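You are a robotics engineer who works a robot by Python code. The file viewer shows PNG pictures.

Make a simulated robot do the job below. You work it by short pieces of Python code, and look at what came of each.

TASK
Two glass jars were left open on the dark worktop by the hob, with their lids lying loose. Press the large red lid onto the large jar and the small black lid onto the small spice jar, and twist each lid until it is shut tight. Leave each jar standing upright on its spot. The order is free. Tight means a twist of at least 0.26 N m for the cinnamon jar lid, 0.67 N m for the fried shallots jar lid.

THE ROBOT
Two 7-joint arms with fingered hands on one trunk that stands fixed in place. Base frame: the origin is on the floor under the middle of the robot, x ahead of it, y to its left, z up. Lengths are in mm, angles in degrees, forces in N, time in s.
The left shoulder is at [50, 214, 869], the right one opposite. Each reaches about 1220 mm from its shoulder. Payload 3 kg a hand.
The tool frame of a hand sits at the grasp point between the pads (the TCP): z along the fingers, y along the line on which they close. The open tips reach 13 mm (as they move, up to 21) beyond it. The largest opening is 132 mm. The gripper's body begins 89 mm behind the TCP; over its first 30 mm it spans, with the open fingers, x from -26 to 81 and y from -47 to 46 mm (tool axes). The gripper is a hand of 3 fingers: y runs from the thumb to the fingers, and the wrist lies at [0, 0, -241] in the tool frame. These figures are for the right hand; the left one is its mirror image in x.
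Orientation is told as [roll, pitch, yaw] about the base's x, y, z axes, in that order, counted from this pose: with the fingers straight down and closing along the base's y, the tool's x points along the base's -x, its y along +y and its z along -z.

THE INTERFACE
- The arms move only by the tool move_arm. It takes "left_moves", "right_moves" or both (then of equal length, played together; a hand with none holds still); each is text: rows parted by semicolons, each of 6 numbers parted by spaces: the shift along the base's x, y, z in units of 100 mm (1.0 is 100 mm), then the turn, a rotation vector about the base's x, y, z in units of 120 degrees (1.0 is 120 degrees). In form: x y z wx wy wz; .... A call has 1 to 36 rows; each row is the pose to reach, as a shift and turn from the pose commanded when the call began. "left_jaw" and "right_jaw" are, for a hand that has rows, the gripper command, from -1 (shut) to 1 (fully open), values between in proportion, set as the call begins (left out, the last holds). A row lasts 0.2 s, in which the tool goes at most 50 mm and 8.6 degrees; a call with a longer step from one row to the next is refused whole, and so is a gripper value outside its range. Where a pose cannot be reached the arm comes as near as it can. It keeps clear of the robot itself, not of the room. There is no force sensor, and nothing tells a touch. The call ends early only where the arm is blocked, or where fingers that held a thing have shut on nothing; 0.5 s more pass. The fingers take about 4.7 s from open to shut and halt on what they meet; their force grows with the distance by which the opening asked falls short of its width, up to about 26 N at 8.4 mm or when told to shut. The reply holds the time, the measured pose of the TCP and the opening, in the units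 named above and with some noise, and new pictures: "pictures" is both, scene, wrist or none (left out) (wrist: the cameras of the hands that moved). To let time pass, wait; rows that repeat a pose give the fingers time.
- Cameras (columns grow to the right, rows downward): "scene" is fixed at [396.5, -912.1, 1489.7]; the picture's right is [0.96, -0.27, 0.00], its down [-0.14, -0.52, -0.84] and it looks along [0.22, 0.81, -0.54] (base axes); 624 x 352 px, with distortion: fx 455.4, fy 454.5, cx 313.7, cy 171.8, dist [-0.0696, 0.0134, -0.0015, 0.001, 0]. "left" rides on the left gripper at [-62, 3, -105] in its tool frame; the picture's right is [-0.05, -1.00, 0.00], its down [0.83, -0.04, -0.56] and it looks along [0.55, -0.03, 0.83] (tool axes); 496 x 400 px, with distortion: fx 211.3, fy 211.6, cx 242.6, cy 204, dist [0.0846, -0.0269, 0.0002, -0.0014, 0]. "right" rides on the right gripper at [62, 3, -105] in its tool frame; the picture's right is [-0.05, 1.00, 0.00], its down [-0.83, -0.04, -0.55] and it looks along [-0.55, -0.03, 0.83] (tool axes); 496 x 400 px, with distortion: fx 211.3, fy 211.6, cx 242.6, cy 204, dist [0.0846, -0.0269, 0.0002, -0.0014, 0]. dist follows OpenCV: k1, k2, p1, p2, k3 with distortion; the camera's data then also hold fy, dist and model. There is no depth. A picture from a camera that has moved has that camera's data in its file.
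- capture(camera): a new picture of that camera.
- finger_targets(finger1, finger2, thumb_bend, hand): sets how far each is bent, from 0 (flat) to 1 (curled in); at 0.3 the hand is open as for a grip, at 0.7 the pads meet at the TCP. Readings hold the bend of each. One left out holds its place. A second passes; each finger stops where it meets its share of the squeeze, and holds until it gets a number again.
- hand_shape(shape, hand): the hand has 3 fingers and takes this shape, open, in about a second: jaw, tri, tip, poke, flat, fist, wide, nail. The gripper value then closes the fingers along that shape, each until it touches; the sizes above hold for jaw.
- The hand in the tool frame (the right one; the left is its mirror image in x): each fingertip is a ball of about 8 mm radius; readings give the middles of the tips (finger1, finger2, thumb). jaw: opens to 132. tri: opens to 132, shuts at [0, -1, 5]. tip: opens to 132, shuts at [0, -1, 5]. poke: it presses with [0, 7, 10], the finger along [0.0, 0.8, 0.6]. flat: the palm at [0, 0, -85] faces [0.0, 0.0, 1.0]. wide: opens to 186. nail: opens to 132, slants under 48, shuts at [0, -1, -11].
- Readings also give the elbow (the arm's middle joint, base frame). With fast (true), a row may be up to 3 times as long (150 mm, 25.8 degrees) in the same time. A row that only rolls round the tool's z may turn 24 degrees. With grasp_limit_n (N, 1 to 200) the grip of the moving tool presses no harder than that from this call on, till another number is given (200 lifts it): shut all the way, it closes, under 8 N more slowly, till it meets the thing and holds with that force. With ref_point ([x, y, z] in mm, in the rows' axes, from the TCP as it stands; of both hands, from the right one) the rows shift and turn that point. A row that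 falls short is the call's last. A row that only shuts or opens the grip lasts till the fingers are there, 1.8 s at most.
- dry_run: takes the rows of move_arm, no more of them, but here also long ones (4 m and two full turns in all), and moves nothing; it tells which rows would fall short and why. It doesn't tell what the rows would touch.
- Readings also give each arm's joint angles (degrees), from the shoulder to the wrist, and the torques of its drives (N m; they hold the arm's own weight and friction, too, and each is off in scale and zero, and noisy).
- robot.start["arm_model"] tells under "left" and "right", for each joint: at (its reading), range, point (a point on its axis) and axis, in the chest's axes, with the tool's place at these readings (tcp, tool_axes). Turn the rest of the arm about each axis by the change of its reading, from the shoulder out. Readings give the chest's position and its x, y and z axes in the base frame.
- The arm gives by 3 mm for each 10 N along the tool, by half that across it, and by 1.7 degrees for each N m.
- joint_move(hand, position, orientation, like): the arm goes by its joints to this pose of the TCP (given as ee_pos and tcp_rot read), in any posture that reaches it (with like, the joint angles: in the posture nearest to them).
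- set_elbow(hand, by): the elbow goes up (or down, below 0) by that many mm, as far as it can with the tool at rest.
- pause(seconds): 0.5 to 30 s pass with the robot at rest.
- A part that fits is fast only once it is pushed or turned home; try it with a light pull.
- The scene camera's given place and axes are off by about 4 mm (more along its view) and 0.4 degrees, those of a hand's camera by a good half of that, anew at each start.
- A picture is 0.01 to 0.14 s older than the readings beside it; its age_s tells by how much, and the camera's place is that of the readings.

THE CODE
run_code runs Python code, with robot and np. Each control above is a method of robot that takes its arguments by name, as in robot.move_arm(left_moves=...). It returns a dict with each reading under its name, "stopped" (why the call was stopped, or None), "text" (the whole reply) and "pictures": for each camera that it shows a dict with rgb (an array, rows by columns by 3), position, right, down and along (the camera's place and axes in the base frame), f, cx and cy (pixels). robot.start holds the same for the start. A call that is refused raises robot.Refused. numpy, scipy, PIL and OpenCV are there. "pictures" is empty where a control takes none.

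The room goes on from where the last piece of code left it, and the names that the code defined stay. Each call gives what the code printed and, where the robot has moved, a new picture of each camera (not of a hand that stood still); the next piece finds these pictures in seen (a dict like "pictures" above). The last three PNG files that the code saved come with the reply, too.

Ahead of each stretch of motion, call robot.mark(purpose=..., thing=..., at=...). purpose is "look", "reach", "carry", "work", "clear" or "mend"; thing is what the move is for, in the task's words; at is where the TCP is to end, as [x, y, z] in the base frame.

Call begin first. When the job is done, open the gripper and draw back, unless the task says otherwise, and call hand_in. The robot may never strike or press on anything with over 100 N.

Request:
begin()

```text
The code runs in /workdir/runs/start0.
time_s: 0.0
left_ee_pos: [436.0, -26.3, 1204.8]
left_tcp_rot: [-0.1, 0.1, -21.8]
left_finger_gap: 132.1
left_shape: jaw
left_bend: [0.3, 0.3, 0.3]
left_fingertips: [[-12.0, 74.2, 5.0], [12.0, 73.9, 5.3], [1.1, -75.1, 4.1]]
left_joint angles: [-30.5, 3.5, -0.8, 15.8, 1.6, 35.5, 99.4]
left_joint torques: [-0.16, -13.37, -0.09, -2.63, -0.01, -0.17, -0.06]
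left_elbow: [219.7, 103.6, 1495.0]
right_ee_pos: [351.7, -400.8, 1234.3]
right_tcp_rot: [0.0, 0.0, -21.8]
right_finger_gap: 132.0
right_shape: jaw
right_bend: [0.3, 0.3, 0.3]
right_fingertips: [[11.7, 74.2, 4.7], [-12.1, 73.7, 4.7], [0.7, -75.0, 3.5]]
right_joint angles: [34.4, -1.2, -1.3, 18.7, 2.7, 36.3, -101.9]
right_joint torques: [-0.31, -7.27, 0.66, -4.39, -0.07, -0.03, 0.01]
right_elbow: [140.8, -263.9, 1513.0]
chest position: [0.3, 0.4, 954.6]
chest axes: [[1.0, 0.0, 0.0], [0.0, 1.0, 0.0], [0.0, 0.0, 1.0]]
at 0 s; pictures: scene, right, left
```

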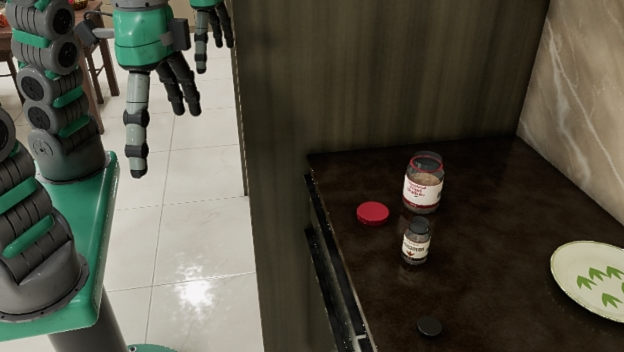

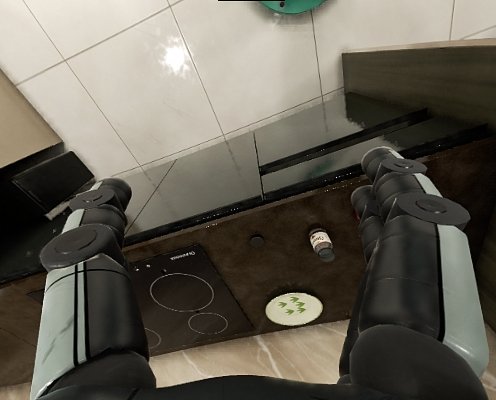

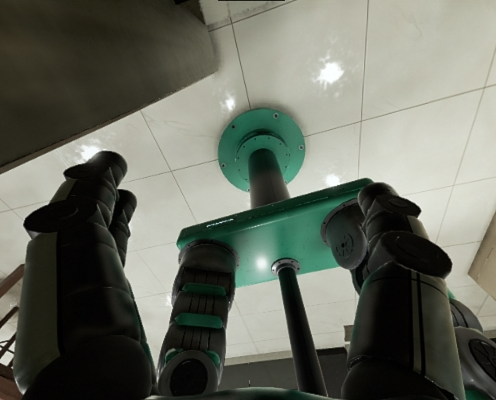

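```python
import numpy as np, cv2
from PIL import Image
S=robot.start
print(S.keys())
for k,v in S['pictures'].items():
    print(k,{a:(b if a!='rgb' else b.shape) for a,b in v.items()})
print(S['arm_model'])
def up(rgb,box,s,name):
    x0,y0,x1,y1=box
    im=Image.fromarray(np.asarray(rgb).astype(np.uint8)).crop(box).resize(((x1-x0)*s,(y1-y0)*s),Image.BICUBIC); im.save(name)
up(S['pictures']['scene']['rgb'],(330,130,490,352),5,'a.png')
up(S['pictures']['scene']['rgb'],(0,0,624,352),2,'b.png')
up(S['pictures']['right']['rgb'],(0,0,496,400),3,'c.png')
```

```text
dict_keys(['stopped', 'text', 'time_s', 'left_ee_pos', 'left_tcp_rot', 'left_finger_gap', 'left_shape', 'left_bend', 'left_fingertips', 'left_joint angles', 'left_joint torques', 'left_elbow', 'right_ee_pos', 'right_tcp_rot', 'right_finger_gap', 'right_shape', 'right_bend', 'right_fingertips', 'right_joint angles', 'right_joint torques', 'right_elbow', 'chest position', 'chest axes', 'pictures', 'arm_model'])
scene {'position': array([ 396.5, -912.1, 1489.7]), 'right': array([ 0.9642, -0.2651,  0.    ]), 'down': array([-0.1424, -0.5179, -0.8435]), 'along': array([ 0.2236,  0.8133, -0.5371]), 'f': 455.4, 'cx': 313.7, 'cy': 171.8, 'fy': 454.5, 'dist': array([-0.0696,  0.0134, -0.0015,  0.001 ,  0.    ]), 'model': 'radial', 'age_s': 0.076, 'rgb': (352, 624, 3)}
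right {'position': array([ 296.2, -375.3, 1339.2]), 'right': array([ 4.183e-01,  9.083e-01, -4.000e-04]), 'down': array([ 0.7557, -0.3477,  0.5551]), 'along': array([ 0.5041, -0.2325, -0.8317]), 'f': 211.3, 'cx': 242.6, 'cy': 204.0, 'fy': 211.6, 'dist': array([ 0.0846, -0.0269,  0.0002, -0.0014,  0.    ]), 'model': 'radial', 'age_s': 0.071, 'rgb': (400, 496, 3)}
left {'position': array([ 493.3,  -47.4, 1309.7]), 'right': array([-0.3229, -0.9464,  0.0018]), 'down': array([-0.7861,  0.2692,  0.5565]), 'along': array([-0.5271,  0.1783, -0.8308]), 'f': 211.3, 'cx': 242.6, 'cy': 204.0, 'fy': 211.6, 'dist': array([ 0.0846, -0.0269,  0.0002, -0.0014,  0.    ]), 'model': 'radial', 'age_s': 0.1, 'rgb': (400, 496, 3)}
{'left': {'at': [-30.53, 3.48, -0.8, 15.8, 1.62, 35.46, 99.42], 'range': [[-141.0, 141.0], [-24.0, 37.0], [-36.0, 36.0], [-17.0, 37.0], [-164.0, 164.0], [-39.0, 39.0], [-172.0, 172.0]], 'point': [[50.0, 213.8, -85.0], [61.9, 206.7, 150.8], [85.0, 191.9, 299.8], [220.9, 103.2, 538.8], [283.0, 65.4, 560.1], [435.4, -27.1, 492.0], [435.4, -27.1, 432.0]], 'axis': [[0.0, 0.0, 1.0], [1.5241, 2.584, 0.0], [-1.6941, 0.9992, 0.3628], [2.0488, 3.4337, 0.1097], [-0.82, 0.4983, -0.2816], [1.5576, 2.564, 0.0012], [0.0, -0.0005, 1.0]], 'slides': [False, False, False, False, False, False, False], 'tcp': [435.4, -27.0, 250.7], 'tool_axes': [[-0.9281, 0.3723, 0.0002], [0.3723, 0.9281, 0.0004], [0.0, 0.0005, -1.0]]}, 'right': {'at': [34.42, -1.15, -1.3, 18.67, 2.75, 36.26, -101.91], 'range': [[-141.0, 141.0], [-24.0, 37.0], [-36.0, 36.0], [-17.0, 37.0], [-164.0, 164.0], [-39.0, 39.0], [-172.0, 172.0]], 'point': [[50.0, -213.7, -85.0], [46.2, -211.2, 151.4], [39.7, -204.6, 302.7], [143.2, -261.7, 560.1], [202.9, -301.5, 584.4], [351.8, -400.8, 521.6], [351.8, -400.8, 461.6]], 'axis': [[0.0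, 0.0, -1.0], [1.6956, 2.4749, 0.0], [1.6469, -1.1283, 0.1206], [2.2675, 3.2902, -0.1816], [0.7879, -0.5253, 0.3214], [1.6641, 2.4962, 0.0], [-0.0003, 0.0002, -1.0]], 'slides': [False, False, False, False, False, False, False], 'tcp': [351.8, -400.8, 280.2], 'tool_axes': [[-0.9286, 0.371, 0.0004], [0.371, 0.9286, 0.0001], [-0.0003, 0.0002, -1.0]]}}
at 0 s; pictures: a.png, b.png, c.png
```

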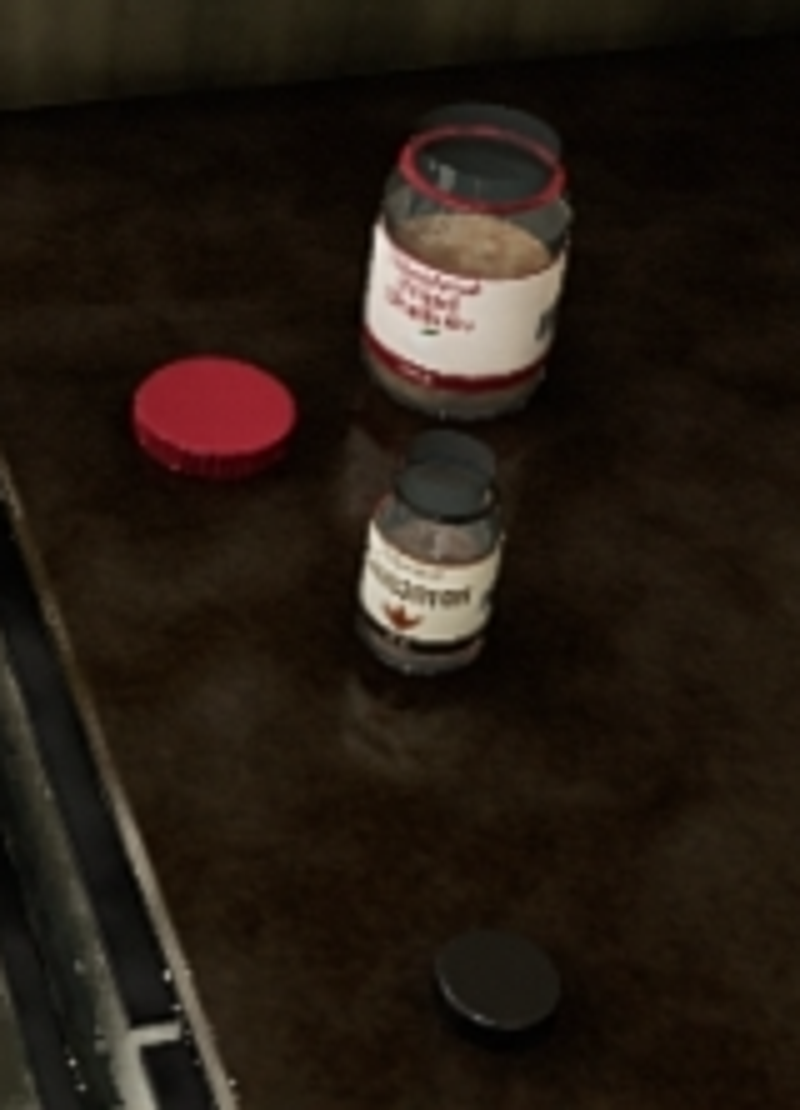

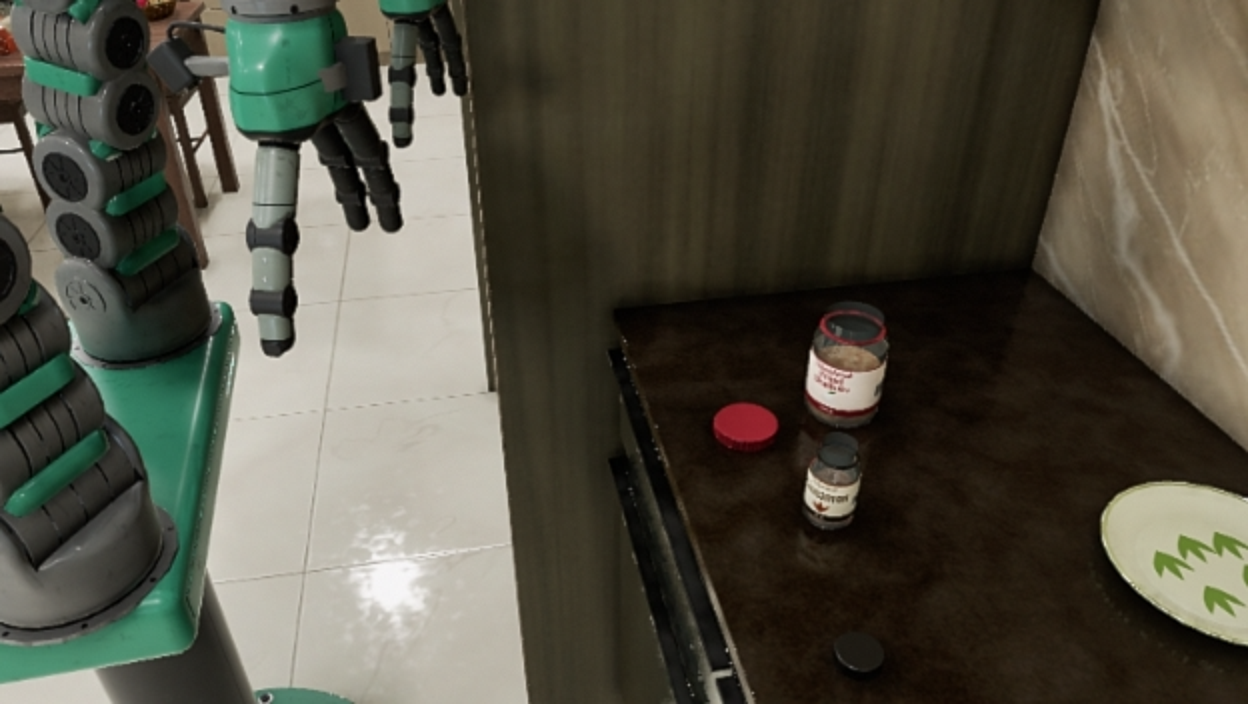

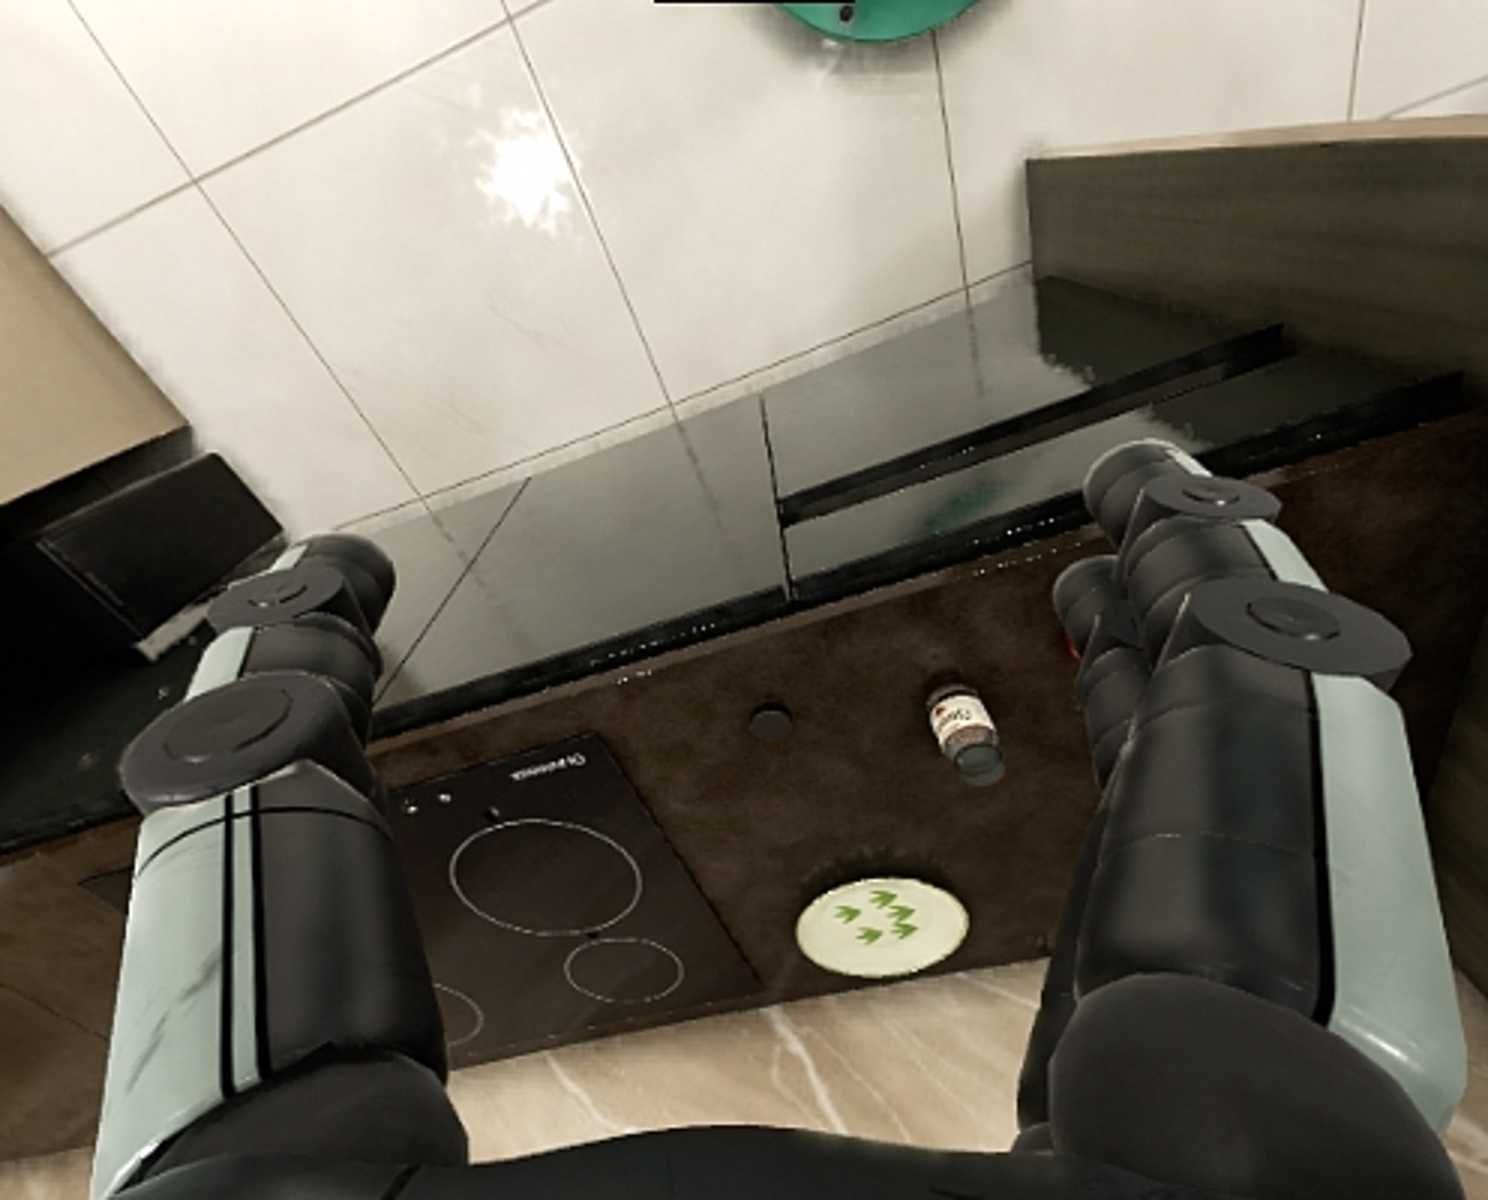

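```python
def K(p): return np.array([[p['f'],0,p['cx']],[0,p['fy'],p['cy']],[0,0,1.]])
def Rm(p): return np.stack([p['right'],p['down'],p['along']],1)
def ray(p,u,v):
    n=cv2.undistortPointsIter(np.array([[[u,v]]],float),K(p),np.array(p['dist']),None,None,(3,100,1e-9))[0,0]
    d=Rm(p)@np.array([n[0],n[1],1.]); return np.array(p['position'],float),d/np.linalg.norm(d)
def onz(p,u,v,z):
    o,d=ray(p,u,v); return o+d*(z-o[2])/d[2]
def proj(p,P):
    P=np.atleast_2d(np.array(P,float)); q=(P-p['position'])@Rm(p)
    return cv2.projectPoints(q.reshape(-1,1,3),np.zeros(3),np.zeros(3),K(p),np.array(p['dist']))[0][:,0]
def tri(*obs):
    A=np.zeros((3,3));b=np.zeros(3);rs=[]
    for p,u,v in obs:
        o,d=ray(p,u,v);M=np.eye(3)-np.outer(d,d);A+=M;b+=M@o;rs.append((o,M))
    X=np.linalg.solve(A,b); return X,[round(float(np.linalg.norm(M@(X-o))),1) for o,M in rs]
np.set_printoptions(precision=2,suppress=True,linewidth=150)
sc=S['pictures']['scene'];rc=S['pictures']['right'];lc=S['pictures']['left']
a=lambda x,y:(330+x/5-.5,130+y/5-.5); c=lambda x,y:(x/3-.5,y/3-.5); b=lambda x,y:(x/2-.5,y/2-.5)
print('black lid',tri((sc,*a(498,980)),(rc,*c(771,724))))
print('small top',tri((sc,*a(451,458)),(rc,*c(983,770))))
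print('small label leaf',tri((sc,*a(402,617)),(rc,*c(941,709))))
for z in (830,850,870):
  print(z)
  for n,q in dict(edge1=b(617,312),edge2=b(750,700),corner=b(1033,268),wall=b(1247,450),plate=b(1102,525),redlid=a(214,420),big=a(455,372),small=a(423,632)).items(): print('  ',n,onz(sc,*q,z))
  print('   r edge',onz(rc,*c(400,752),z),onz(rc,*c(1050,555),z),onz(rc,*c(1470,418),z))
print(onz(rc,*c(1028,160),0),onz(rc,*c(1030,275),0),onz(lc,217,70,0))
def avg(cam,n=12):
    ims=[];
    for i in range(n):
        r=robot.capture(camera=cam); p=r['pictures'][cam] if 'pictures' in r else r
        ims.append(np.asarray(p['rgb'],float))
    p=dict(p);p['rgb']=np.mean(ims,0);return p
sA=avg('scene');rA=avg('right')
g=lambda im,gam=0.6:255*(np.asarray(im)/255.)**gam
up(g(sA['rgb']),(345,140,455,275),8,'a.png')
up(g(rA['rgb']),(235,210,345,275),10,'b.png')
```

```text
black lid (array([ 691.72, -512.65,  905.01]), [3.3, 3.3])
small top (array([ 743.82, -352.43,  978.51]), [4.4, 4.4])
small label leaf (array([ 726.38, -364.83,  918.07]), [4.2, 4.2])
830
   edge1 [678.47 174.96 830.  ]
   edge2 [ 621.65 -478.84  830.  ]
   corner [1345.44  134.24  830.  ]
   wall [1307.09 -328.14  830.  ]
   plate [1054.19 -383.7   830.  ]
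   redlid [ 755.8  -126.98  830.  ]
   big [ 883.21 -122.94  830.  ]
   small [ 786.9  -286.74  830.  ]
   r edge [ 619.62 -922.57  830.  ] [ 667.71 -230.7   830.  ] [678.54  70.69 830.  ]
850
   edge1 [669.92 142.   850.  ]
   edge2 [ 614.82 -491.98  850.  ]
   corner [1316.67  102.52  850.  ]
   wall [1279.48 -345.85  850.  ]
   plate [1034.25 -399.72  850.  ]
   redlid [ 744.91 -150.78  850.  ]
   big [ 868.46 -146.87  850.  ]
   small [ 775.07 -305.7   850.  ]
   r edge [ 606.91 -901.08  850.  ] [ 653.12 -236.38  850.  ] [663.53  53.18 850.  ]
870
   edge1 [661.37 109.05 870.  ]
   edge2 [ 608.   -505.11  870.  ]
   corner [1287.9   70.8  870. ]
   wall [1251.88 -363.55  870.  ]
   plate [1014.31 -415.74  870.  ]
   redlid [ 734.02 -174.59  870.  ]
   big [ 853.7  -170.79  870.  ]
   small [ 763.23 -324.66  870.  ]
   r edge [ 594.21 -879.58  870.  ] [ 638.53 -242.06  870.  ] [648.51  35.66 870.  ]
[490.47  85.12   0.  ] [662.88  61.49   0.  ] [487.18  90.48   0.  ]
at 0 s; pictures: a.png, b.png
```

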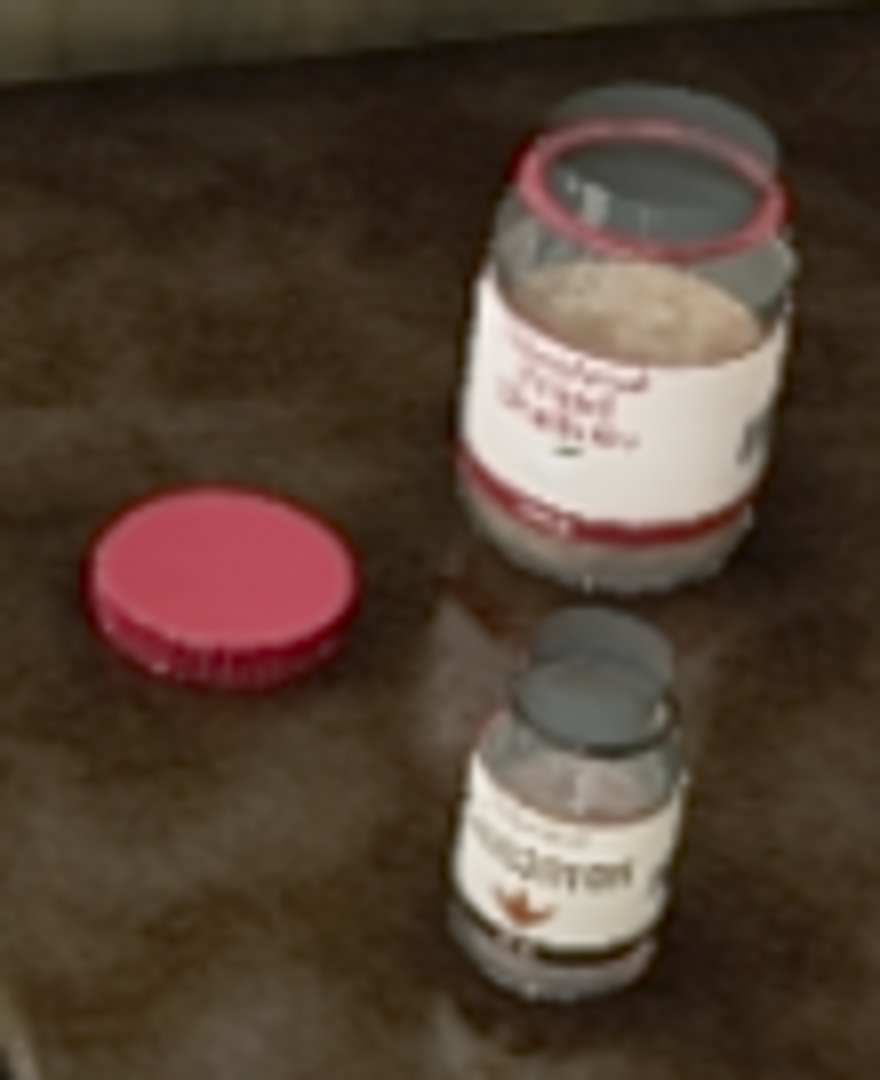

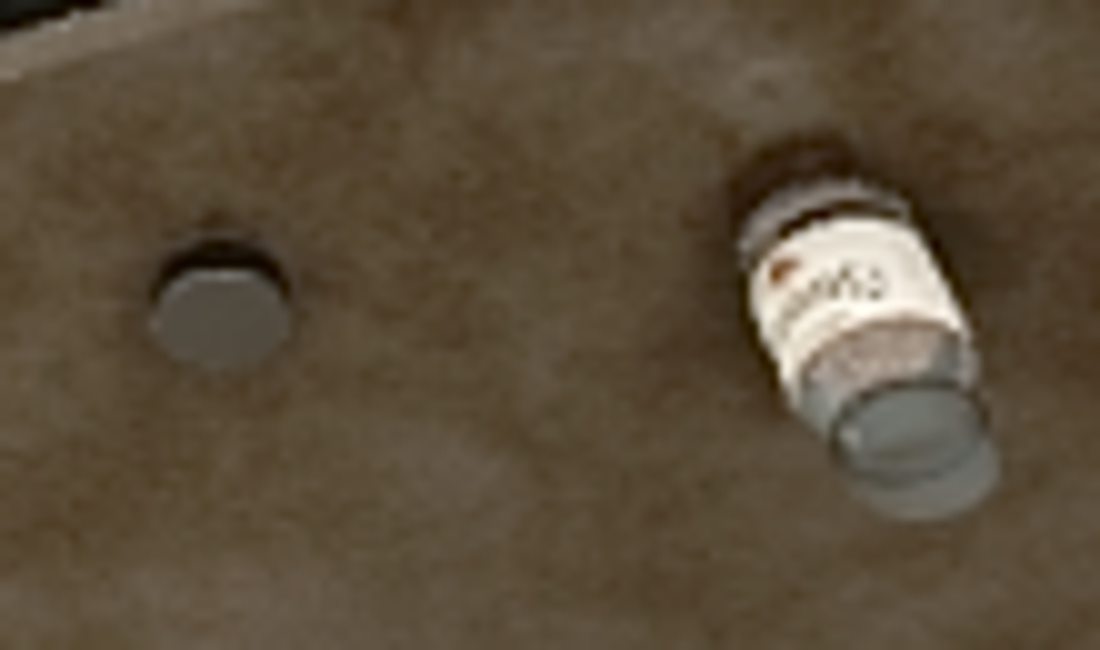

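```python
from scipy.spatial.transform import Rotation as Rot
from scipy.optimize import least_squares
a=lambda x,y:(345+x/8-.5,140+y/8-.5); c=lambda x,y:(235+x/10-.5,210+y/10-.5)
print('small ring',tri((sc,*a(596,703)),(rc,*c(910,432))))
print('small top',tri((sc,*a(602,653)),(rc,*c(924,472))))
print('leaf',tri((sc,*a(521,908)),(rc,*c(782,271))))
T=893
print('red lid top',onz(sc,*a(222,568),T+14),np.linalg.norm(onz(sc,*a(88,568),T+14)-onz(sc,*a(358,568),T+14)))
print('big bottom front',onz(sc,*a(615,594),T),'small bottom front',onz(sc,*a(560,1000),T))
for h in (90,100,110,120): print(h,onz(sc,*a(650,188),T+h),onz(sc,*a(655,148),T+h),np.linalg.norm(onz(sc,*a(514,188),T+h)-onz(sc,*a(788,188),T+h)))
R0=np.diag([-1.,1,-1])
def Rof(rpy): return Rot.from_euler('xyz',rpy,degrees=True).as_matrix()@R0
def rpyof(R): return Rot.from_matrix(R@R0.T).as_euler('xyz',degrees=True)
CH=np.array(S['chest position'])
def fk(h,q):
    m=S['arm_model'][h];R=np.eye(3);t=np.zeros(3);pts=[]
    for i in range(7):
        p=np.array(m['point'][i]);ax=np.array(m['axis'][i]);pts.append(R@p+t+CH)
        Ri=Rot.from_rotvec(ax*np.radians(q[i]-m['at'][i])).as_matrix()
        t=t+R@(p-Ri@p);R=R@Ri
    return R@np.array(m['tcp'])+t+CH,R@np.array(m['tool_axes']).T,np.array(pts)
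def ik(h,P,R,q0,w3=1):
    m=S['arm_model'][h];lo,hi=np.array(m['range']).T
    def f(q):
        p,r,_=fk(h,q);return np.r_[p-P,300*Rot.from_matrix(r@R.T).as_rotvec(),0.001*(q-q0),0.05*w3*q[2]]
    s=least_squares(f,np.clip(q0,lo+.1,hi-.1),bounds=(lo,hi));return s.x,np.linalg.norm(s.fun[:6])
qL=np.array(S['left_joint angles']);qR=np.array(S['right_joint angles'])
for P,r in [([590,-150,980],[0,-78,-12]),([837,-197,945],[0,-78,-12]),([746,-350,932],[0,-80,-25])]:
    for q6 in (-10,10):
        q0=qL.copy();q0[5]=q6;q0[3]=30
        q,e=ik('left',np.array(P),Rof(r),q0);print(P,q,round(e,2),fk('left',q)[2][[3,5]].ravel())
for P,r in [([718,-210,915],[0,0,70]),([837,-197,1010],[0,0,70]),([746,-350,980],[0,0,60]),([692,-513,915],[0,0,45])]:
    q,e=ik('right',np.array(P),Rof(r),qR);print(P,q,round(e,2),fk('right',q)[2][[3,5]].ravel())
cmd={h:[np.array(S[h+'_ee_pos'],float),Rof(S[h+'_tcp_rot'])] for h in ('left','right')}
def row(h,P,R):
    d=(np.array(P)-cmd[h][0])/100;w=np.degrees(Rot.from_matrix(R@cmd[h][1].T).as_rotvec())/120
    return ' '.join('%.5f'%x for x in np.r_[d,w])
print(robot.dry_run(left_moves=row('left',[590,-150,980],Rof([0,-78,-12]))+';'+row('left',[837,-197,945],Rof([0,-78,-12]))))
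print(robot.dry_run(right_moves=row('right',[718,-210,1020],Rof([0,0,70]))+';'+row('right',[718,-210,915],Rof([0,0,70])))['text'])
```

```text
small ring (array([ 744.56, -352.91,  965.41]), [3.4, 3.4])
small top (array([ 743.33, -353.61,  979.82]), [4.1, 4.1])
leaf (array([ 724.93, -366.88,  920.73]), [3.5, 3.5])
red lid top [ 717.57 -208.95  907.  ] 71.12888470538998
big bottom front [ 822.45 -231.1   893.  ] small bottom front [ 740.11 -367.9   893.  ]
90 [ 848.35 -174.73  983.  ] [ 859.46 -156.01  983.  ] 73.98914365876504
100 [ 839.43 -189.29  993.  ] [ 850.32 -170.93  993.  ] 72.52892767970926
110 [ 830.51 -203.84 1003.  ] [ 841.18 -185.85 1003.  ] 71.06871170065314
120 [ 821.59 -218.39 1013.  ] [ 832.05 -200.77 1013.  ] 69.60849572159712
[590, -150, 980] [-37.42  17.02   0.    24.89  32.16 -17.36  74.52] 0.0 [ 375.6   -36.06 1276.53  359.13 -100.92 1030.15]
[590, -150, 980] [-37.42  17.02  -0.    24.89  32.16 -17.36  74.52] 0.0 [ 375.6   -36.06 1276.53  359.13 -100.92 1030.15]
[837, -197, 945] [-23.6   25.31   0.08   7.54  71.25  -3.94  21.51] 0.0 [ 458.51   35.47 1093.9   606.12 -147.95  995.14]
[837, -197, 945] [-23.6   25.31   0.08   7.54  71.25  -3.94  21.51] 0.0 [ 458.51   35.47 1093.91  606.12 -147.95  995.14]
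[746, -350, 932] [-34.5   27.08   0.14   5.36  74.48  -3.14  17.3 ] 0.0 [ 415.26  -36.36 1053.96  530.62 -249.59  973.87]
[746, -350, 932] [-34.51  27.08   0.15   5.36  74.48  -3.14  17.3 ] 0.0 [ 415.26  -36.37 1053.96  530.62 -249.59  973.87]
[718, -210, 915] [  -0.06   21.14   -0.04    0.35    0.04   38.38 -159.84] 0.0 [ 464.49 -210.74 1166.73  717.94 -210.06 1156.4 ]
[837, -197, 1010] [  -0.57   20.33   -0.27   -2.29    0.31   38.75 -158.74] 99.77 [ 461.43 -205.06 1184.62  710.62 -199.64 1231.72]
[746, -350, 980] [  11.75   19.82   -0.29   -0.31    0.34   39.   -161.06] 37.22 [ 451.55 -292.39 1195.67  699.79 -340.97 1214.73]
[692, -513, 915] [  25.65   22.34   -0.29   -1.9     0.26   39.   -159.98] 29.44 [ 428.19 -390.06 1140.38  657.76 -497.07 1154.08]
{'stopped': None, 'text': 'every row is in reach\nleft fingertips at the last pose, as now bent (base frame): [[859.0, -127.0, 955.0], [854.0, -126.0, 932.0], [825.0, -272.0, 944.0]]', 'every row is in reach': '', 'left fingertips at the last pose, as now bent (base frame)': [[859.0, -127.0, 955.0], [854.0, -126.0, 932.0], [825.0, -272.0, 944.0]], 'pictures': {}}
every row is in reach
right fingertips at the last pose, as now bent (base frame): [[644.0, -196.0, 910.0], [653.0, -173.0, 910.0], [789.0, -236.0, 911.0]]
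at 0 s; pictures: scene
```

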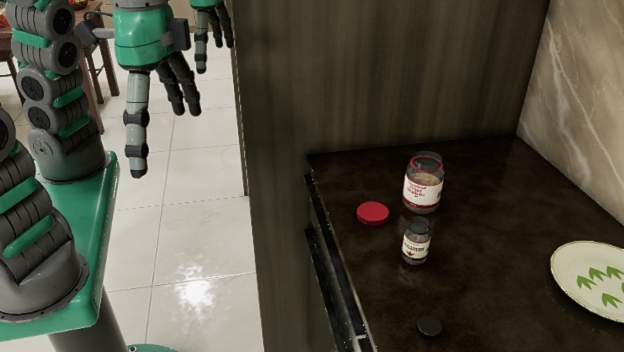

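```python
for h,P,r in [('right',[837,-197,1010],[0,0,70]),('right',[830,-203,1015],[0,0,0]),('right',[830,-203,1040],[0,0,0]),('right',[746,-350,980],[0,0,60]),('right',[746,-350,1020],[0,0,60]),('right',[692,-513,915],[0,0,45]),('right',[790,-203,1015],[0,0,0]),('right',[900,-203,1015],[0,0,0]),('left',[830,-203,1015],[0,0,0])]:
    print(h,P,r,robot.dry_run(**{h+'_moves':row(h,P,Rof(r))})['text'])
```

```text
right [837, -197, 1010] [0, 0, 70] right hand would fall short: row 1 (row 1: joint 6 at its end (1 is at the shoulder); short by 66.0 mm and 11.0 degrees; no clear posture reaches the last pose from here; it does with the tool turned by [-5.0, -14.0, 0.0] degrees about the base axes)
right fingertips at the last pose, as now bent (base frame): [[763.0, -183.0, 1005.0], [772.0, -160.0, 1005.0], [908.0, -223.0, 1006.0]]
right [830, -203, 1015] [0, 0, 0] right hand would fall short: row 1 (row 1: joint 6 at its end (1 is at the shoulder); short by 59.0 mm and 2.0 degrees; no clear posture reaches the last pose from here; it does with the tool turned by [11.0, -11.0, 0.0] degrees about the base axes)
right fingertips at the last pose, as now bent (base frame): [[818.0, -129.0, 1010.0], [842.0, -129.0, 1010.0], [830.0, -278.0, 1011.0]]
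right [830, -203, 1040] [0, 0, 0] right hand would fall short: row 1 (row 1: joint 6 at its end (1 is at the shoulder); short by 82.0 mm and 3.0 degrees; no clear posture reaches the last pose from here; it does with the tool turned by [11.0, -11.0, 0.0] degrees about the base axes)
right fingertips at the last pose, as now bent (base frame): [[818.0, -129.0, 1035.0], [842.0, -129.0, 1035.0], [830.0, -278.0, 1036.0]]
right [746, -350, 980] [0, 0, 60] every row is in reach
right fingertips at the last pose, as now bent (base frame): [[676.0, -323.0, 975.0], [688.0, -303.0, 975.0], [811.0, -387.0, 976.0]]
right [746, -350, 1020] [0, 0, 60] every row is in reach
right fingertips at the last pose, as now bent (base frame): [[676.0, -323.0, 1015.0], [688.0, -303.0, 1015.0], [811.0, -387.0, 1016.0]]
right [692, -513, 915] [0, 0, 45] every row is in reach
right fingertips at the last pose, as now bent (base frame): [[631.0, -469.0, 910.0], [648.0, -452.0, 910.0], [745.0, -566.0, 911.0]]
right [790, -203, 1015] [0, 0, 0] every row is in reach
right fingertips at the last pose, as now bent (base frame): [[778.0, -129.0, 1010.0], [802.0, -129.0, 1010.0], [790.0, -278.0, 1011.0]]
right [900, -203, 1015] [0, 0, 0] right hand would fall short: row 1 (row 1: joint 6 at its end (1 is at the shoulder); short by 157.0 mm and 6.0 degrees; no clear posture reaches the last pose from here; it does with the tool turned by [21.0, -21.0, 0.0] degrees about the base axes)
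right fingertips at the last pose, as now bent (base frame): [[888.0, -129.0, 1010.0], [912.0, -129.0, 1010.0], [900.0, -278.0, 1011.0]]
left [830, -203, 1015] [0, 0, 0] left hand would fall short: row 1 (row 1: joint 6 at its end (1 is at the shoulder); short by 222.0 mm and 11.0 degrees; no clear posture reaches the last pose from here; it does with the tool turned by [0.0, -30.0, 0.0] degrees about the base axes)
left fingertips at the last pose, as now bent (base frame): [[842.0, -130.0, 1010.0], [818.0, -130.0, 1010.0], [829.0, -279.0, 1010.0]]
at 0 s; pictures: scene
```

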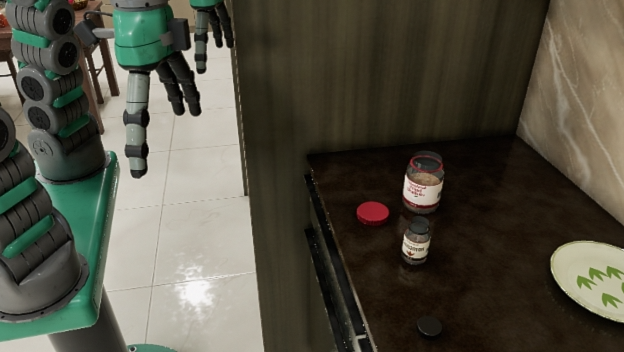

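```python
def rx(a): return Rot.from_euler('x',a,degrees=True).as_matrix()
def ry(a): return Rot.from_euler('y',a,degrees=True).as_matrix()
def rz(a): return Rot.from_euler('z',a,degrees=True).as_matrix()
def fk2(h,q,L=75.8,d5=65.5,z0=955.,Roff=None):
    s=1 if h=='left' else -1
    p=np.array([50.3,s*213.8+.4,z0]);R=rz(s*q[0]);pts=[p.copy()];ax=[]
    def go(l):
        nonlocal p
        p=p+R[:,2]*l;pts.append(p.copy())
    for i in range(3): R=R@ry(q[1]);go(L)
    for i in range(2): R=R@rx(-s*q[2]);go(L)
    for i in range(4): R=R@ry(q[3]);go(L)
    R=R@rz(-s*q[4]);go(d5)
    for i in range(3): R=R@ry(q[5]);go(L if i<2 else 60)
    R=R@rz(-s*q[6]);go(181.3)
    R=R@rz(s*90)
    return p,R,np.array(pts)
for h in ('left','right'):
    m=S['arm_model'][h];p,R,pts=fk2(h,m['at']);print(p,np.array(m['tcp'])+CH,rpyof(R),pts[8],S[h+'_elbow'])
fk=fk2
for P,r in [([590,-150,980],[0,-78,-12]),([830,-203,945],[0,-78,-12]),([830,-203,945],[0,-78,-28]),([770,-200,945],[0,-78,-20]),([746,-350,932],[0,-80,-25])]:
    for q6 in (-10,10):
        q0=qL.copy();q0[5]=q6;q0[3]=30
        q,e=ik('left',np.array(P),Rof(r),q0);print(P,r,q,round(e,2),fk('left',q)[2][[8,12]].ravel())
for P,r in [([718,-210,915],[0,0,70]),([770,-200,1010],[0,0,70]),([770,-200,1050],[0,0,70]),([790,-200,1050],[0,0,70]),([830,-200,1010],[0,0,70]),([746,-350,980],[0,0,60]),([692,-513,915],[0,0,45])]:
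    q,e=ik('right',np.array(P),Rof(r),qR);print(P,q,round(e,2),fk('right',q)[2][[8,12]].ravel())
```

```text
[ 435.82  -26.65 1205.96] [ 435.7  -26.6 1205.3] [  0.02   0.03 -21.86] [ 221.22  103.59 1494.06] [219.7, 103.6, 1495.0]
[ 352.26 -400.55 1235.56] [ 352.1 -400.4 1234.8] [ -0.01  -0.02 158.22] [ 143.58 -261.47 1515.38] [140.8, -263.9, 1513.0]
[590, -150, 980] [0, -78, -12] [-53.22   8.72   0.    36.01  43.05 -23.58  83.19] 0.0 [ 248.47  -50.83 1278.02  359.13 -100.93 1030.17]
[590, -150, 980] [0, -78, -12] [-53.22   8.72  -0.    36.01  43.06 -23.58  83.2 ] 0.0 [ 248.45  -50.84 1278.02  359.13 -100.93 1030.17]
[830, -203, 945] [0, -78, -12] [-36.76  17.49   0.    23.14  33.94 -15.73  70.9 ] 0.0 [ 418.24  -60.69 1195.15  599.13 -153.93  995.17]
[830, -203, 945] [0, -78, -12] [-36.76  17.49  -0.    23.14  33.94 -15.73  70.9 ] 0.0 [ 418.24  -60.69 1195.15  599.13 -153.93  995.17]
[830, -203, 945] [0, -78, -28] [-28.23  16.82  -0.    24.39   0.32 -15.34  89.83] 0.0 [ 447.06    1.15 1201.19  621.6   -92.19  995.17]
[830, -203, 945] [0, -78, -28] [-28.23  16.82  -0.    24.39   0.32 -15.34  89.83] 0.0 [ 447.06    1.15 1201.19  621.6   -92.19  995.17]
[770, -200, 945] [0, -78, -20] [-35.98  15.01  -0.    27.56  19.34 -18.13  81.86] 0.0 [ 394.52  -35.73 1217.45  548.21 -119.27  995.17]
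[770, -200, 945] [0, -78, -20] [-35.98  15.01  -0.01  27.56  19.35 -18.13  81.86] 0.0 [ 394.52  -35.73 1217.45  548.21 -119.27  995.17]
[746, -350, 932] [0, -80, -25] [-46.56  18.47  -0.    22.82  28.39 -16.53  74.62] 0.0 [ 372.28 -125.84 1175.35  530.63 -249.57  973.9 ]
[746, -350, 932] [0, -80, -25] [-46.56  18.47  -0.    22.82  28.39 -16.53  74.62] 0.0 [ 372.28 -125.85 1175.35  530.63 -249.57  973.9 ]
[718, -210, 915] [-0.25 15.49 -0.03 14.35  0.04 25.37 20.29] 0.0 [ 489.65 -211.14 1306.65  718.   -210.   1156.3 ]
[770, -200, 1010] [-1.05 18.93 -0.01  4.6   0.01 34.93 21.07] 0.0 [ 518.86 -204.69 1303.43  770.   -200.   1251.3 ]
[770, -200, 1050] [-1.06 19.9  -0.    1.14  0.   38.58 21.07] 0.0 [ 521.59 -204.63 1306.06  770.   -200.   1291.3 ]
[790, -200, 1050] [-1.04 20.92  0.   -0.28 -0.   39.   21.04] 9.47 [ 531.12 -204.69 1292.51  779.01 -200.2  1287.95]
[830, -200, 1010] [-0.98 23.67  0.   -2.7  -0.   39.   20.98] 19.76 [ 558.35 -204.67 1243.68  806.27 -200.41 1245.24]
[746, -350, 980] [11.12 17.77 -0.01  7.81  0.01 31.82 18.89] 0.0 [ 502.12 -302.12 1305.95  746.   -350.   1221.3 ]
[692, -513, 915] [25.03 18.01 -0.   10.49  0.   28.01 19.97] 0.0 [ 475.44 -411.89 1280.26  692.   -513.   1156.3 ]
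at 0 s; pictures: none, as the robot has not moved
```

```python
_fk2=fk2
def fk(h,q):
    p,R,pts=_fk2(h,q)
    return p,(R if h=='left' else R@rz(180)),pts
def overlay(p,box,s,name,polys=(),pts=(),gam=0.7):
    x0,y0,x1,y1=box
    im=np.array(Image.fromarray(g(p['rgb'],gam).astype(np.uint8)).crop(box).resize(((x1-x0)*s,(y1-y0)*s),Image.BICUBIC))
    for P,col in polys:
        uv=(proj(p,P)+.5-[x0,y0])*s-.5
        cv2.polylines(im,[np.round(uv*16).astype(np.int32)],False,col,1,cv2.LINE_AA,4)
    for P,col in pts:
        for uv in (proj(p,P)+.5-[x0,y0])*s-.5: cv2.circle(im,tuple(int(x) for x in np.round(uv)),2,col,-1)
    Image.fromarray(im).save(name)
P,R=cmd['right']
polys=[([P+R@np.array([x,0,z]) for z in np.linspace(-200,20,12)],(255,255,0) if x else (255,0,0)) for x in (-60,-40,0,40,80)]
polys+=[([P+R@np.array([x,0,z]) for x in np.linspace(-60,80,12)],(0,255,255)) for z in (-89,-119,-150,-180)]
overlay(sA,(60,0,260,190),6,'a.png',polys,[([P+R@np.array(t) for t in S['right_fingertips']],(255,0,255)),([cmd['left'][0]+cmd['left'][1]@np.array(t) for t in S['left_fingertips']],(255,0,255))])
```

```text
at 0 s; pictures: a.png
```

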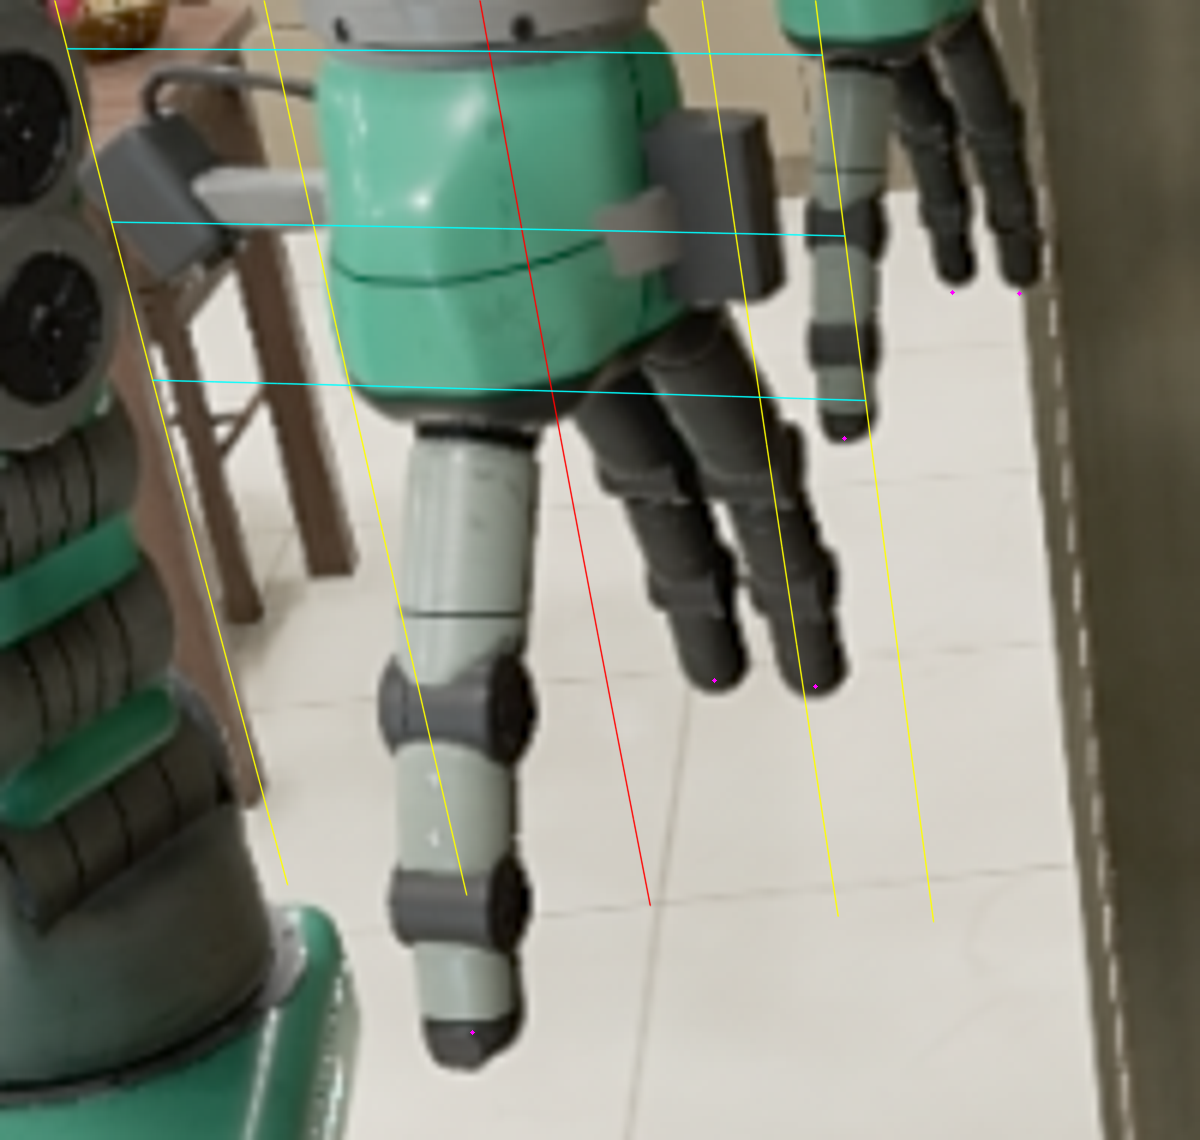

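```python
from scipy.spatial.transform import Slerp
def ease(n):
    t=np.arange(1,n+1)/n; return 0.5*t+0.5*(0.5-0.5*np.cos(np.pi*t))
def path(h,P,R=None,n=10,via=()):
    P0,Ra=cmd[h];R=Ra if R is None else R
    cps=[P0]+[np.array(v,float) for v in via]+[np.array(P,float)]
    sl=Slerp([0,1],Rot.from_matrix([Ra,R]));out=[]
    for s in np.clip(ease(n),0,1):
        c=np.array(cps)
        while len(c)>1: c=c[:-1]*(1-s)+c[1:]*s
        out.append((c[0],sl(s).as_matrix()))
    return out
def rows(h,ps): return ';'.join(row(h,*p) for p in ps)
last=None
def show(r,hs=('left','right')):
    print('t',r['time_s'],'stopped',r['stopped'])
    for h in hs:
        print(h,r[h+'_ee_pos'],r[h+'_tcp_rot'],'cmd',cmd[h][0],rpyof(cmd[h][1]),'gap',r[h+'_finger_gap'],'bend',r[h+'_bend'])
        print('   tips',np.array(r[h+'_fingertips']).tolist());print('   q',r[h+'_joint angles'],'tau',r[h+'_joint torques'],'elbow',r[h+'_elbow'])
def go(left=None,right=None,dry=False,quiet=False,**kw):
    global last
    a={}
    if left: a['left_moves']=rows('left',left)
    if right: a['right_moves']=rows('right',right)
    if dry: print(robot.dry_run(**a)['text']);return
    r=robot.move_arm(**a,**kw);last=r
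    for h,ps in (('left',left),('right',right)):
        if ps: cmd[h]=[np.array(ps[-1][0],float),ps[-1][1]]
    if r['stopped'] or 'short' in r['text']: print('!!!',r['text'])
    if not quiet: show(r)
    return r
jaw=lambda w:float(np.clip(w/66-1,-1,1))
r=robot.capture(camera='scene');print(r['text'])
pl=path('left',[590,-125,1030],Rof([0,-72,-16]),16)
pr=path('right',[718,-209,975],Rof([0,0,45]),16,via=[(660,-330,1180)])
go(pl,pr,dry=True)
q=qL;q2=qR
for (P,R),(P2,R2) in zip(pl,pr):
    q,e=ik('left',P,R,q);q2,e2=ik('right',P2,R2,q2)
    A=np.vstack([fk('left',q)[2],P+R@[0,75,0],P+R@[0,-75,0],P+R@[-70,0,-125],P+R@[0,0,-100]]);B=np.vstack([fk('right',q2)[2],P2+R2@[0,70,0],P2+R2@[0,-70,0],P2+R2@[0,65,-50],P2+R2@[70,0,-125],P2+R2@[0,0,-100]])
    print(P,q,round(e,1),P2,round(e2,1),np.linalg.norm(A[:,None]-B,axis=2).min().round())
```

```text
taken
every row is in reach
left fingertips at the last pose, as now bent (base frame): [[618.0, -57.0, 1040.0], [611.0, -55.0, 1017.0], [573.0, -199.0, 1028.0]]
right fingertips at the last pose, as now bent (base frame): [[657.0, -165.0, 970.0], [674.0, -148.0, 970.0], [771.0, -262.0, 971.0]]
[ 441.55  -29.86 1198.5 ] [-32.33   3.02  -0.    16.8   -0.5   33.77 100.6 ] 0.0 [ 373.61 -395.63 1230.19] 0.0 233.0
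[ 448.56  -34.35 1190.55] [-32.96   2.47  -0.    17.97  -1.34  31.7  101.39] 0.0 [ 400.31 -388.92 1224.44] 0.0 220.0
[ 456.93  -39.71 1181.05] [-33.73   1.85  -0.    19.36  -2.44  29.21 102.51] 0.0 [ 430.86 -380.63 1216.76] 0.0 207.0
[ 466.53  -45.86 1170.15] [-34.64   1.2   -0.    20.94  -3.93  26.33 104.13] 0.0 [ 464.09 -370.76 1206.85] 0.0 192.0
[ 477.17  -52.69 1158.07] [-35.69   0.57  -0.    22.66  -5.97  23.12 106.45] 0.0 [ 498.66 -359.35 1194.49] 0.0 178.0
[ 488.64  -60.04 1145.05] [-36.85   0.01  -0.01  24.49  -8.92  19.63 109.85] 0.0 [ 533.23 -346.53 1179.57] 0.0 165.0
[ 500.68  -67.75 1131.39] [-38.1   -0.41  -0.01  26.35 -13.47  15.99 115.02] 0.0 [ 566.51 -332.48 1162.11] 0.0 153.0
[ 513.    -75.65 1117.4 ] [-39.38  -0.64  -0.02  28.19 -21.06  12.36 123.43] 0.0 [ 597.42 -317.45 1142.33] 0.0 142.0
[ 525.32  -83.55 1103.41] [-40.65  -0.64  -0.04  29.94 -34.89   9.06 138.3 ] 0.0 [ 625.13 -301.78 1120.61] 0.0 132.0
[ 537.36  -91.26 1089.75] [-41.86  -0.37  -0.06  31.52 -60.62   6.85 165.24] 0.0 [ 649.1  -285.86 1097.54] 0.0 123.0
[ 548.83  -98.61 1076.73] [-39.1    0.16 -12.5   32.8  -49.86   0.46 172.  ] 0.0 [ 669.1  -270.11 1073.84] 0.0 117.0
[ 559.47 -105.44 1064.65] [-43.94   0.91  -0.11  34.04  60.91  -8.71  46.68] 0.0 [ 685.17 -255.   1050.35] 0.0 113.0
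[ 569.07 -111.59 1053.75] [-44.78   1.81   0.01  34.92  48.39 -11.37  60.59] 0.0 [ 697.62 -240.96 1027.93] 0.0 112.0
[ 577.44 -116.95 1044.25] [-45.44   2.77   0.01  35.56  41.89 -13.94  68.66] 0.0 [ 706.88 -228.4  1007.43] 0.0 108.0
[ 584.45 -121.44 1036.3 ] [-45.96   3.7    0.    35.99  38.37 -16.19  73.61] 0.0 [ 713.49 -217.66  989.59] 0.0 98.0
[ 590. -125. 1030.] [-46.34   4.51   0.    36.26  36.43 -18.    76.79] 0.0 [ 718. -209.  975.] 0.0 91.0
at 0 s; pictures: scene
```

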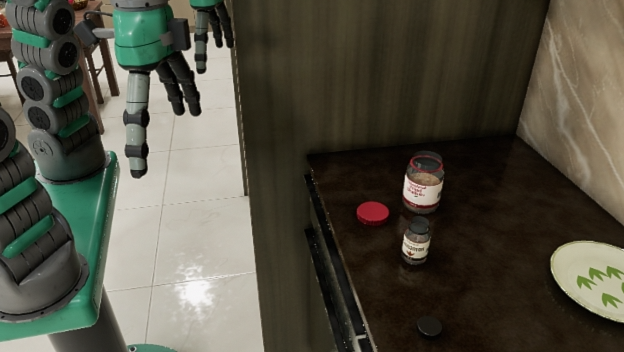

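```python
P0=cmd['left'][0];P1=np.array([585,-127,1030.]);az=-32.5
pl=[(P0+(P1-P0)*s,rz(az)@ry(-72*s)@rz((-21.8-az)*(1-s))@R0) for s in ease(16)]
q=qL
for P,R in pl:
    q,e=ik('left',P,R,q)
    assert e<1 and abs(q[4])<30,(q,e)
print(q)
robot.mark(purpose='reach',thing='large red lid',at=[718,-209,915])
r=go(pl,pr,right_jaw=jaw(100),left_jaw=1)
s1=avg('scene');r1=avg('right');l1=avg('left');st1=r
up(g(r1['rgb'],.7),(0,0,496,400),3,'a.png');up(g(l1['rgb'],.7),(0,0,496,400),3,'b.png')
```

```text
Traceback (most recent call last):
  File "code8", line 7, in <module>
    assert e<1 and abs(q[4])<30,(q,e)
           ^^^^^^^^^^^^^^^^^^^^
AssertionError: (array([-32.55,   2.81,  -0.01,  37.  ,   0.06, -15.16,  90.39]), np.float64(3.184866456295236))
at 0 s; pictures: none, as the robot has not moved
```

```python
P1=np.array([590,-130,1025.])
pl=[(P0+(P1-P0)*s,rz(az)@ry(-64*s)@rz((-21.8-az)*(1-s))@R0) for s in ease(16)]
q=qL
for P,R in pl:
    q,e=ik('left',P,R,q)
    assert e<1 and abs(q[4])<30,(q,e)
print(q)
robot.mark(purpose='reach',thing='large red lid',at=[718,-209,915])
r=go(pl,pr,right_jaw=jaw(100),left_jaw=1)
s1=avg('scene');r1=avg('right');l1=avg('left');st1=r
up(g(r1['rgb'],.7),(0,0,496,400),3,'a.png');up(g(l1['rgb'],.7),(0,0,496,400),3,'b.png')
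```

```text
[-32.55   3.32  -0.    35.57   0.08 -12.08  89.96]
t 3.7 stopped None
left [589.2, -130.7, 1025.7] [0.2, -64.0, -32.8] cmd [ 590. -130. 1025.] [  0.  -64.  -32.5] gap 132.1 bend [0.3, 0.3, 0.3]
   tips [[-12.0, 74.2, 5.0], [12.0, 73.9, 5.3], [1.1, -75.1, 4.1]]
   q [-32.4, 3.2, -1.4, 35.5, -1.6, -11.9, 93.8] tau [-0.39, -12.45, -0.3, -1.57, 0.16, -0.79, -0.01] elbow [252.0, 71.7, 1357.9]
right [719.2, -208.8, 974.8] [0.1, -0.1, 45.0] cmd [ 718. -209.  975.] [ 0.  0. 45.] gap 96.0 bend [0.4, 0.4, 0.41]
   tips [[11.4, 58.6, 5.4], [-11.8, 56.7, 4.8], [0.3, -58.8, 4.4]]
   q [8.8, 14.9, -6.4, 12.0, 9.1, 28.8, -135.3] tau [-0.75, -17.29, 1.98, -5.95, 0.03, 0.31, -0.01] elbow [474.2, -210.8, 1330.2]
at 4 s; pictures: scene, right, left, a.png, b.png
```

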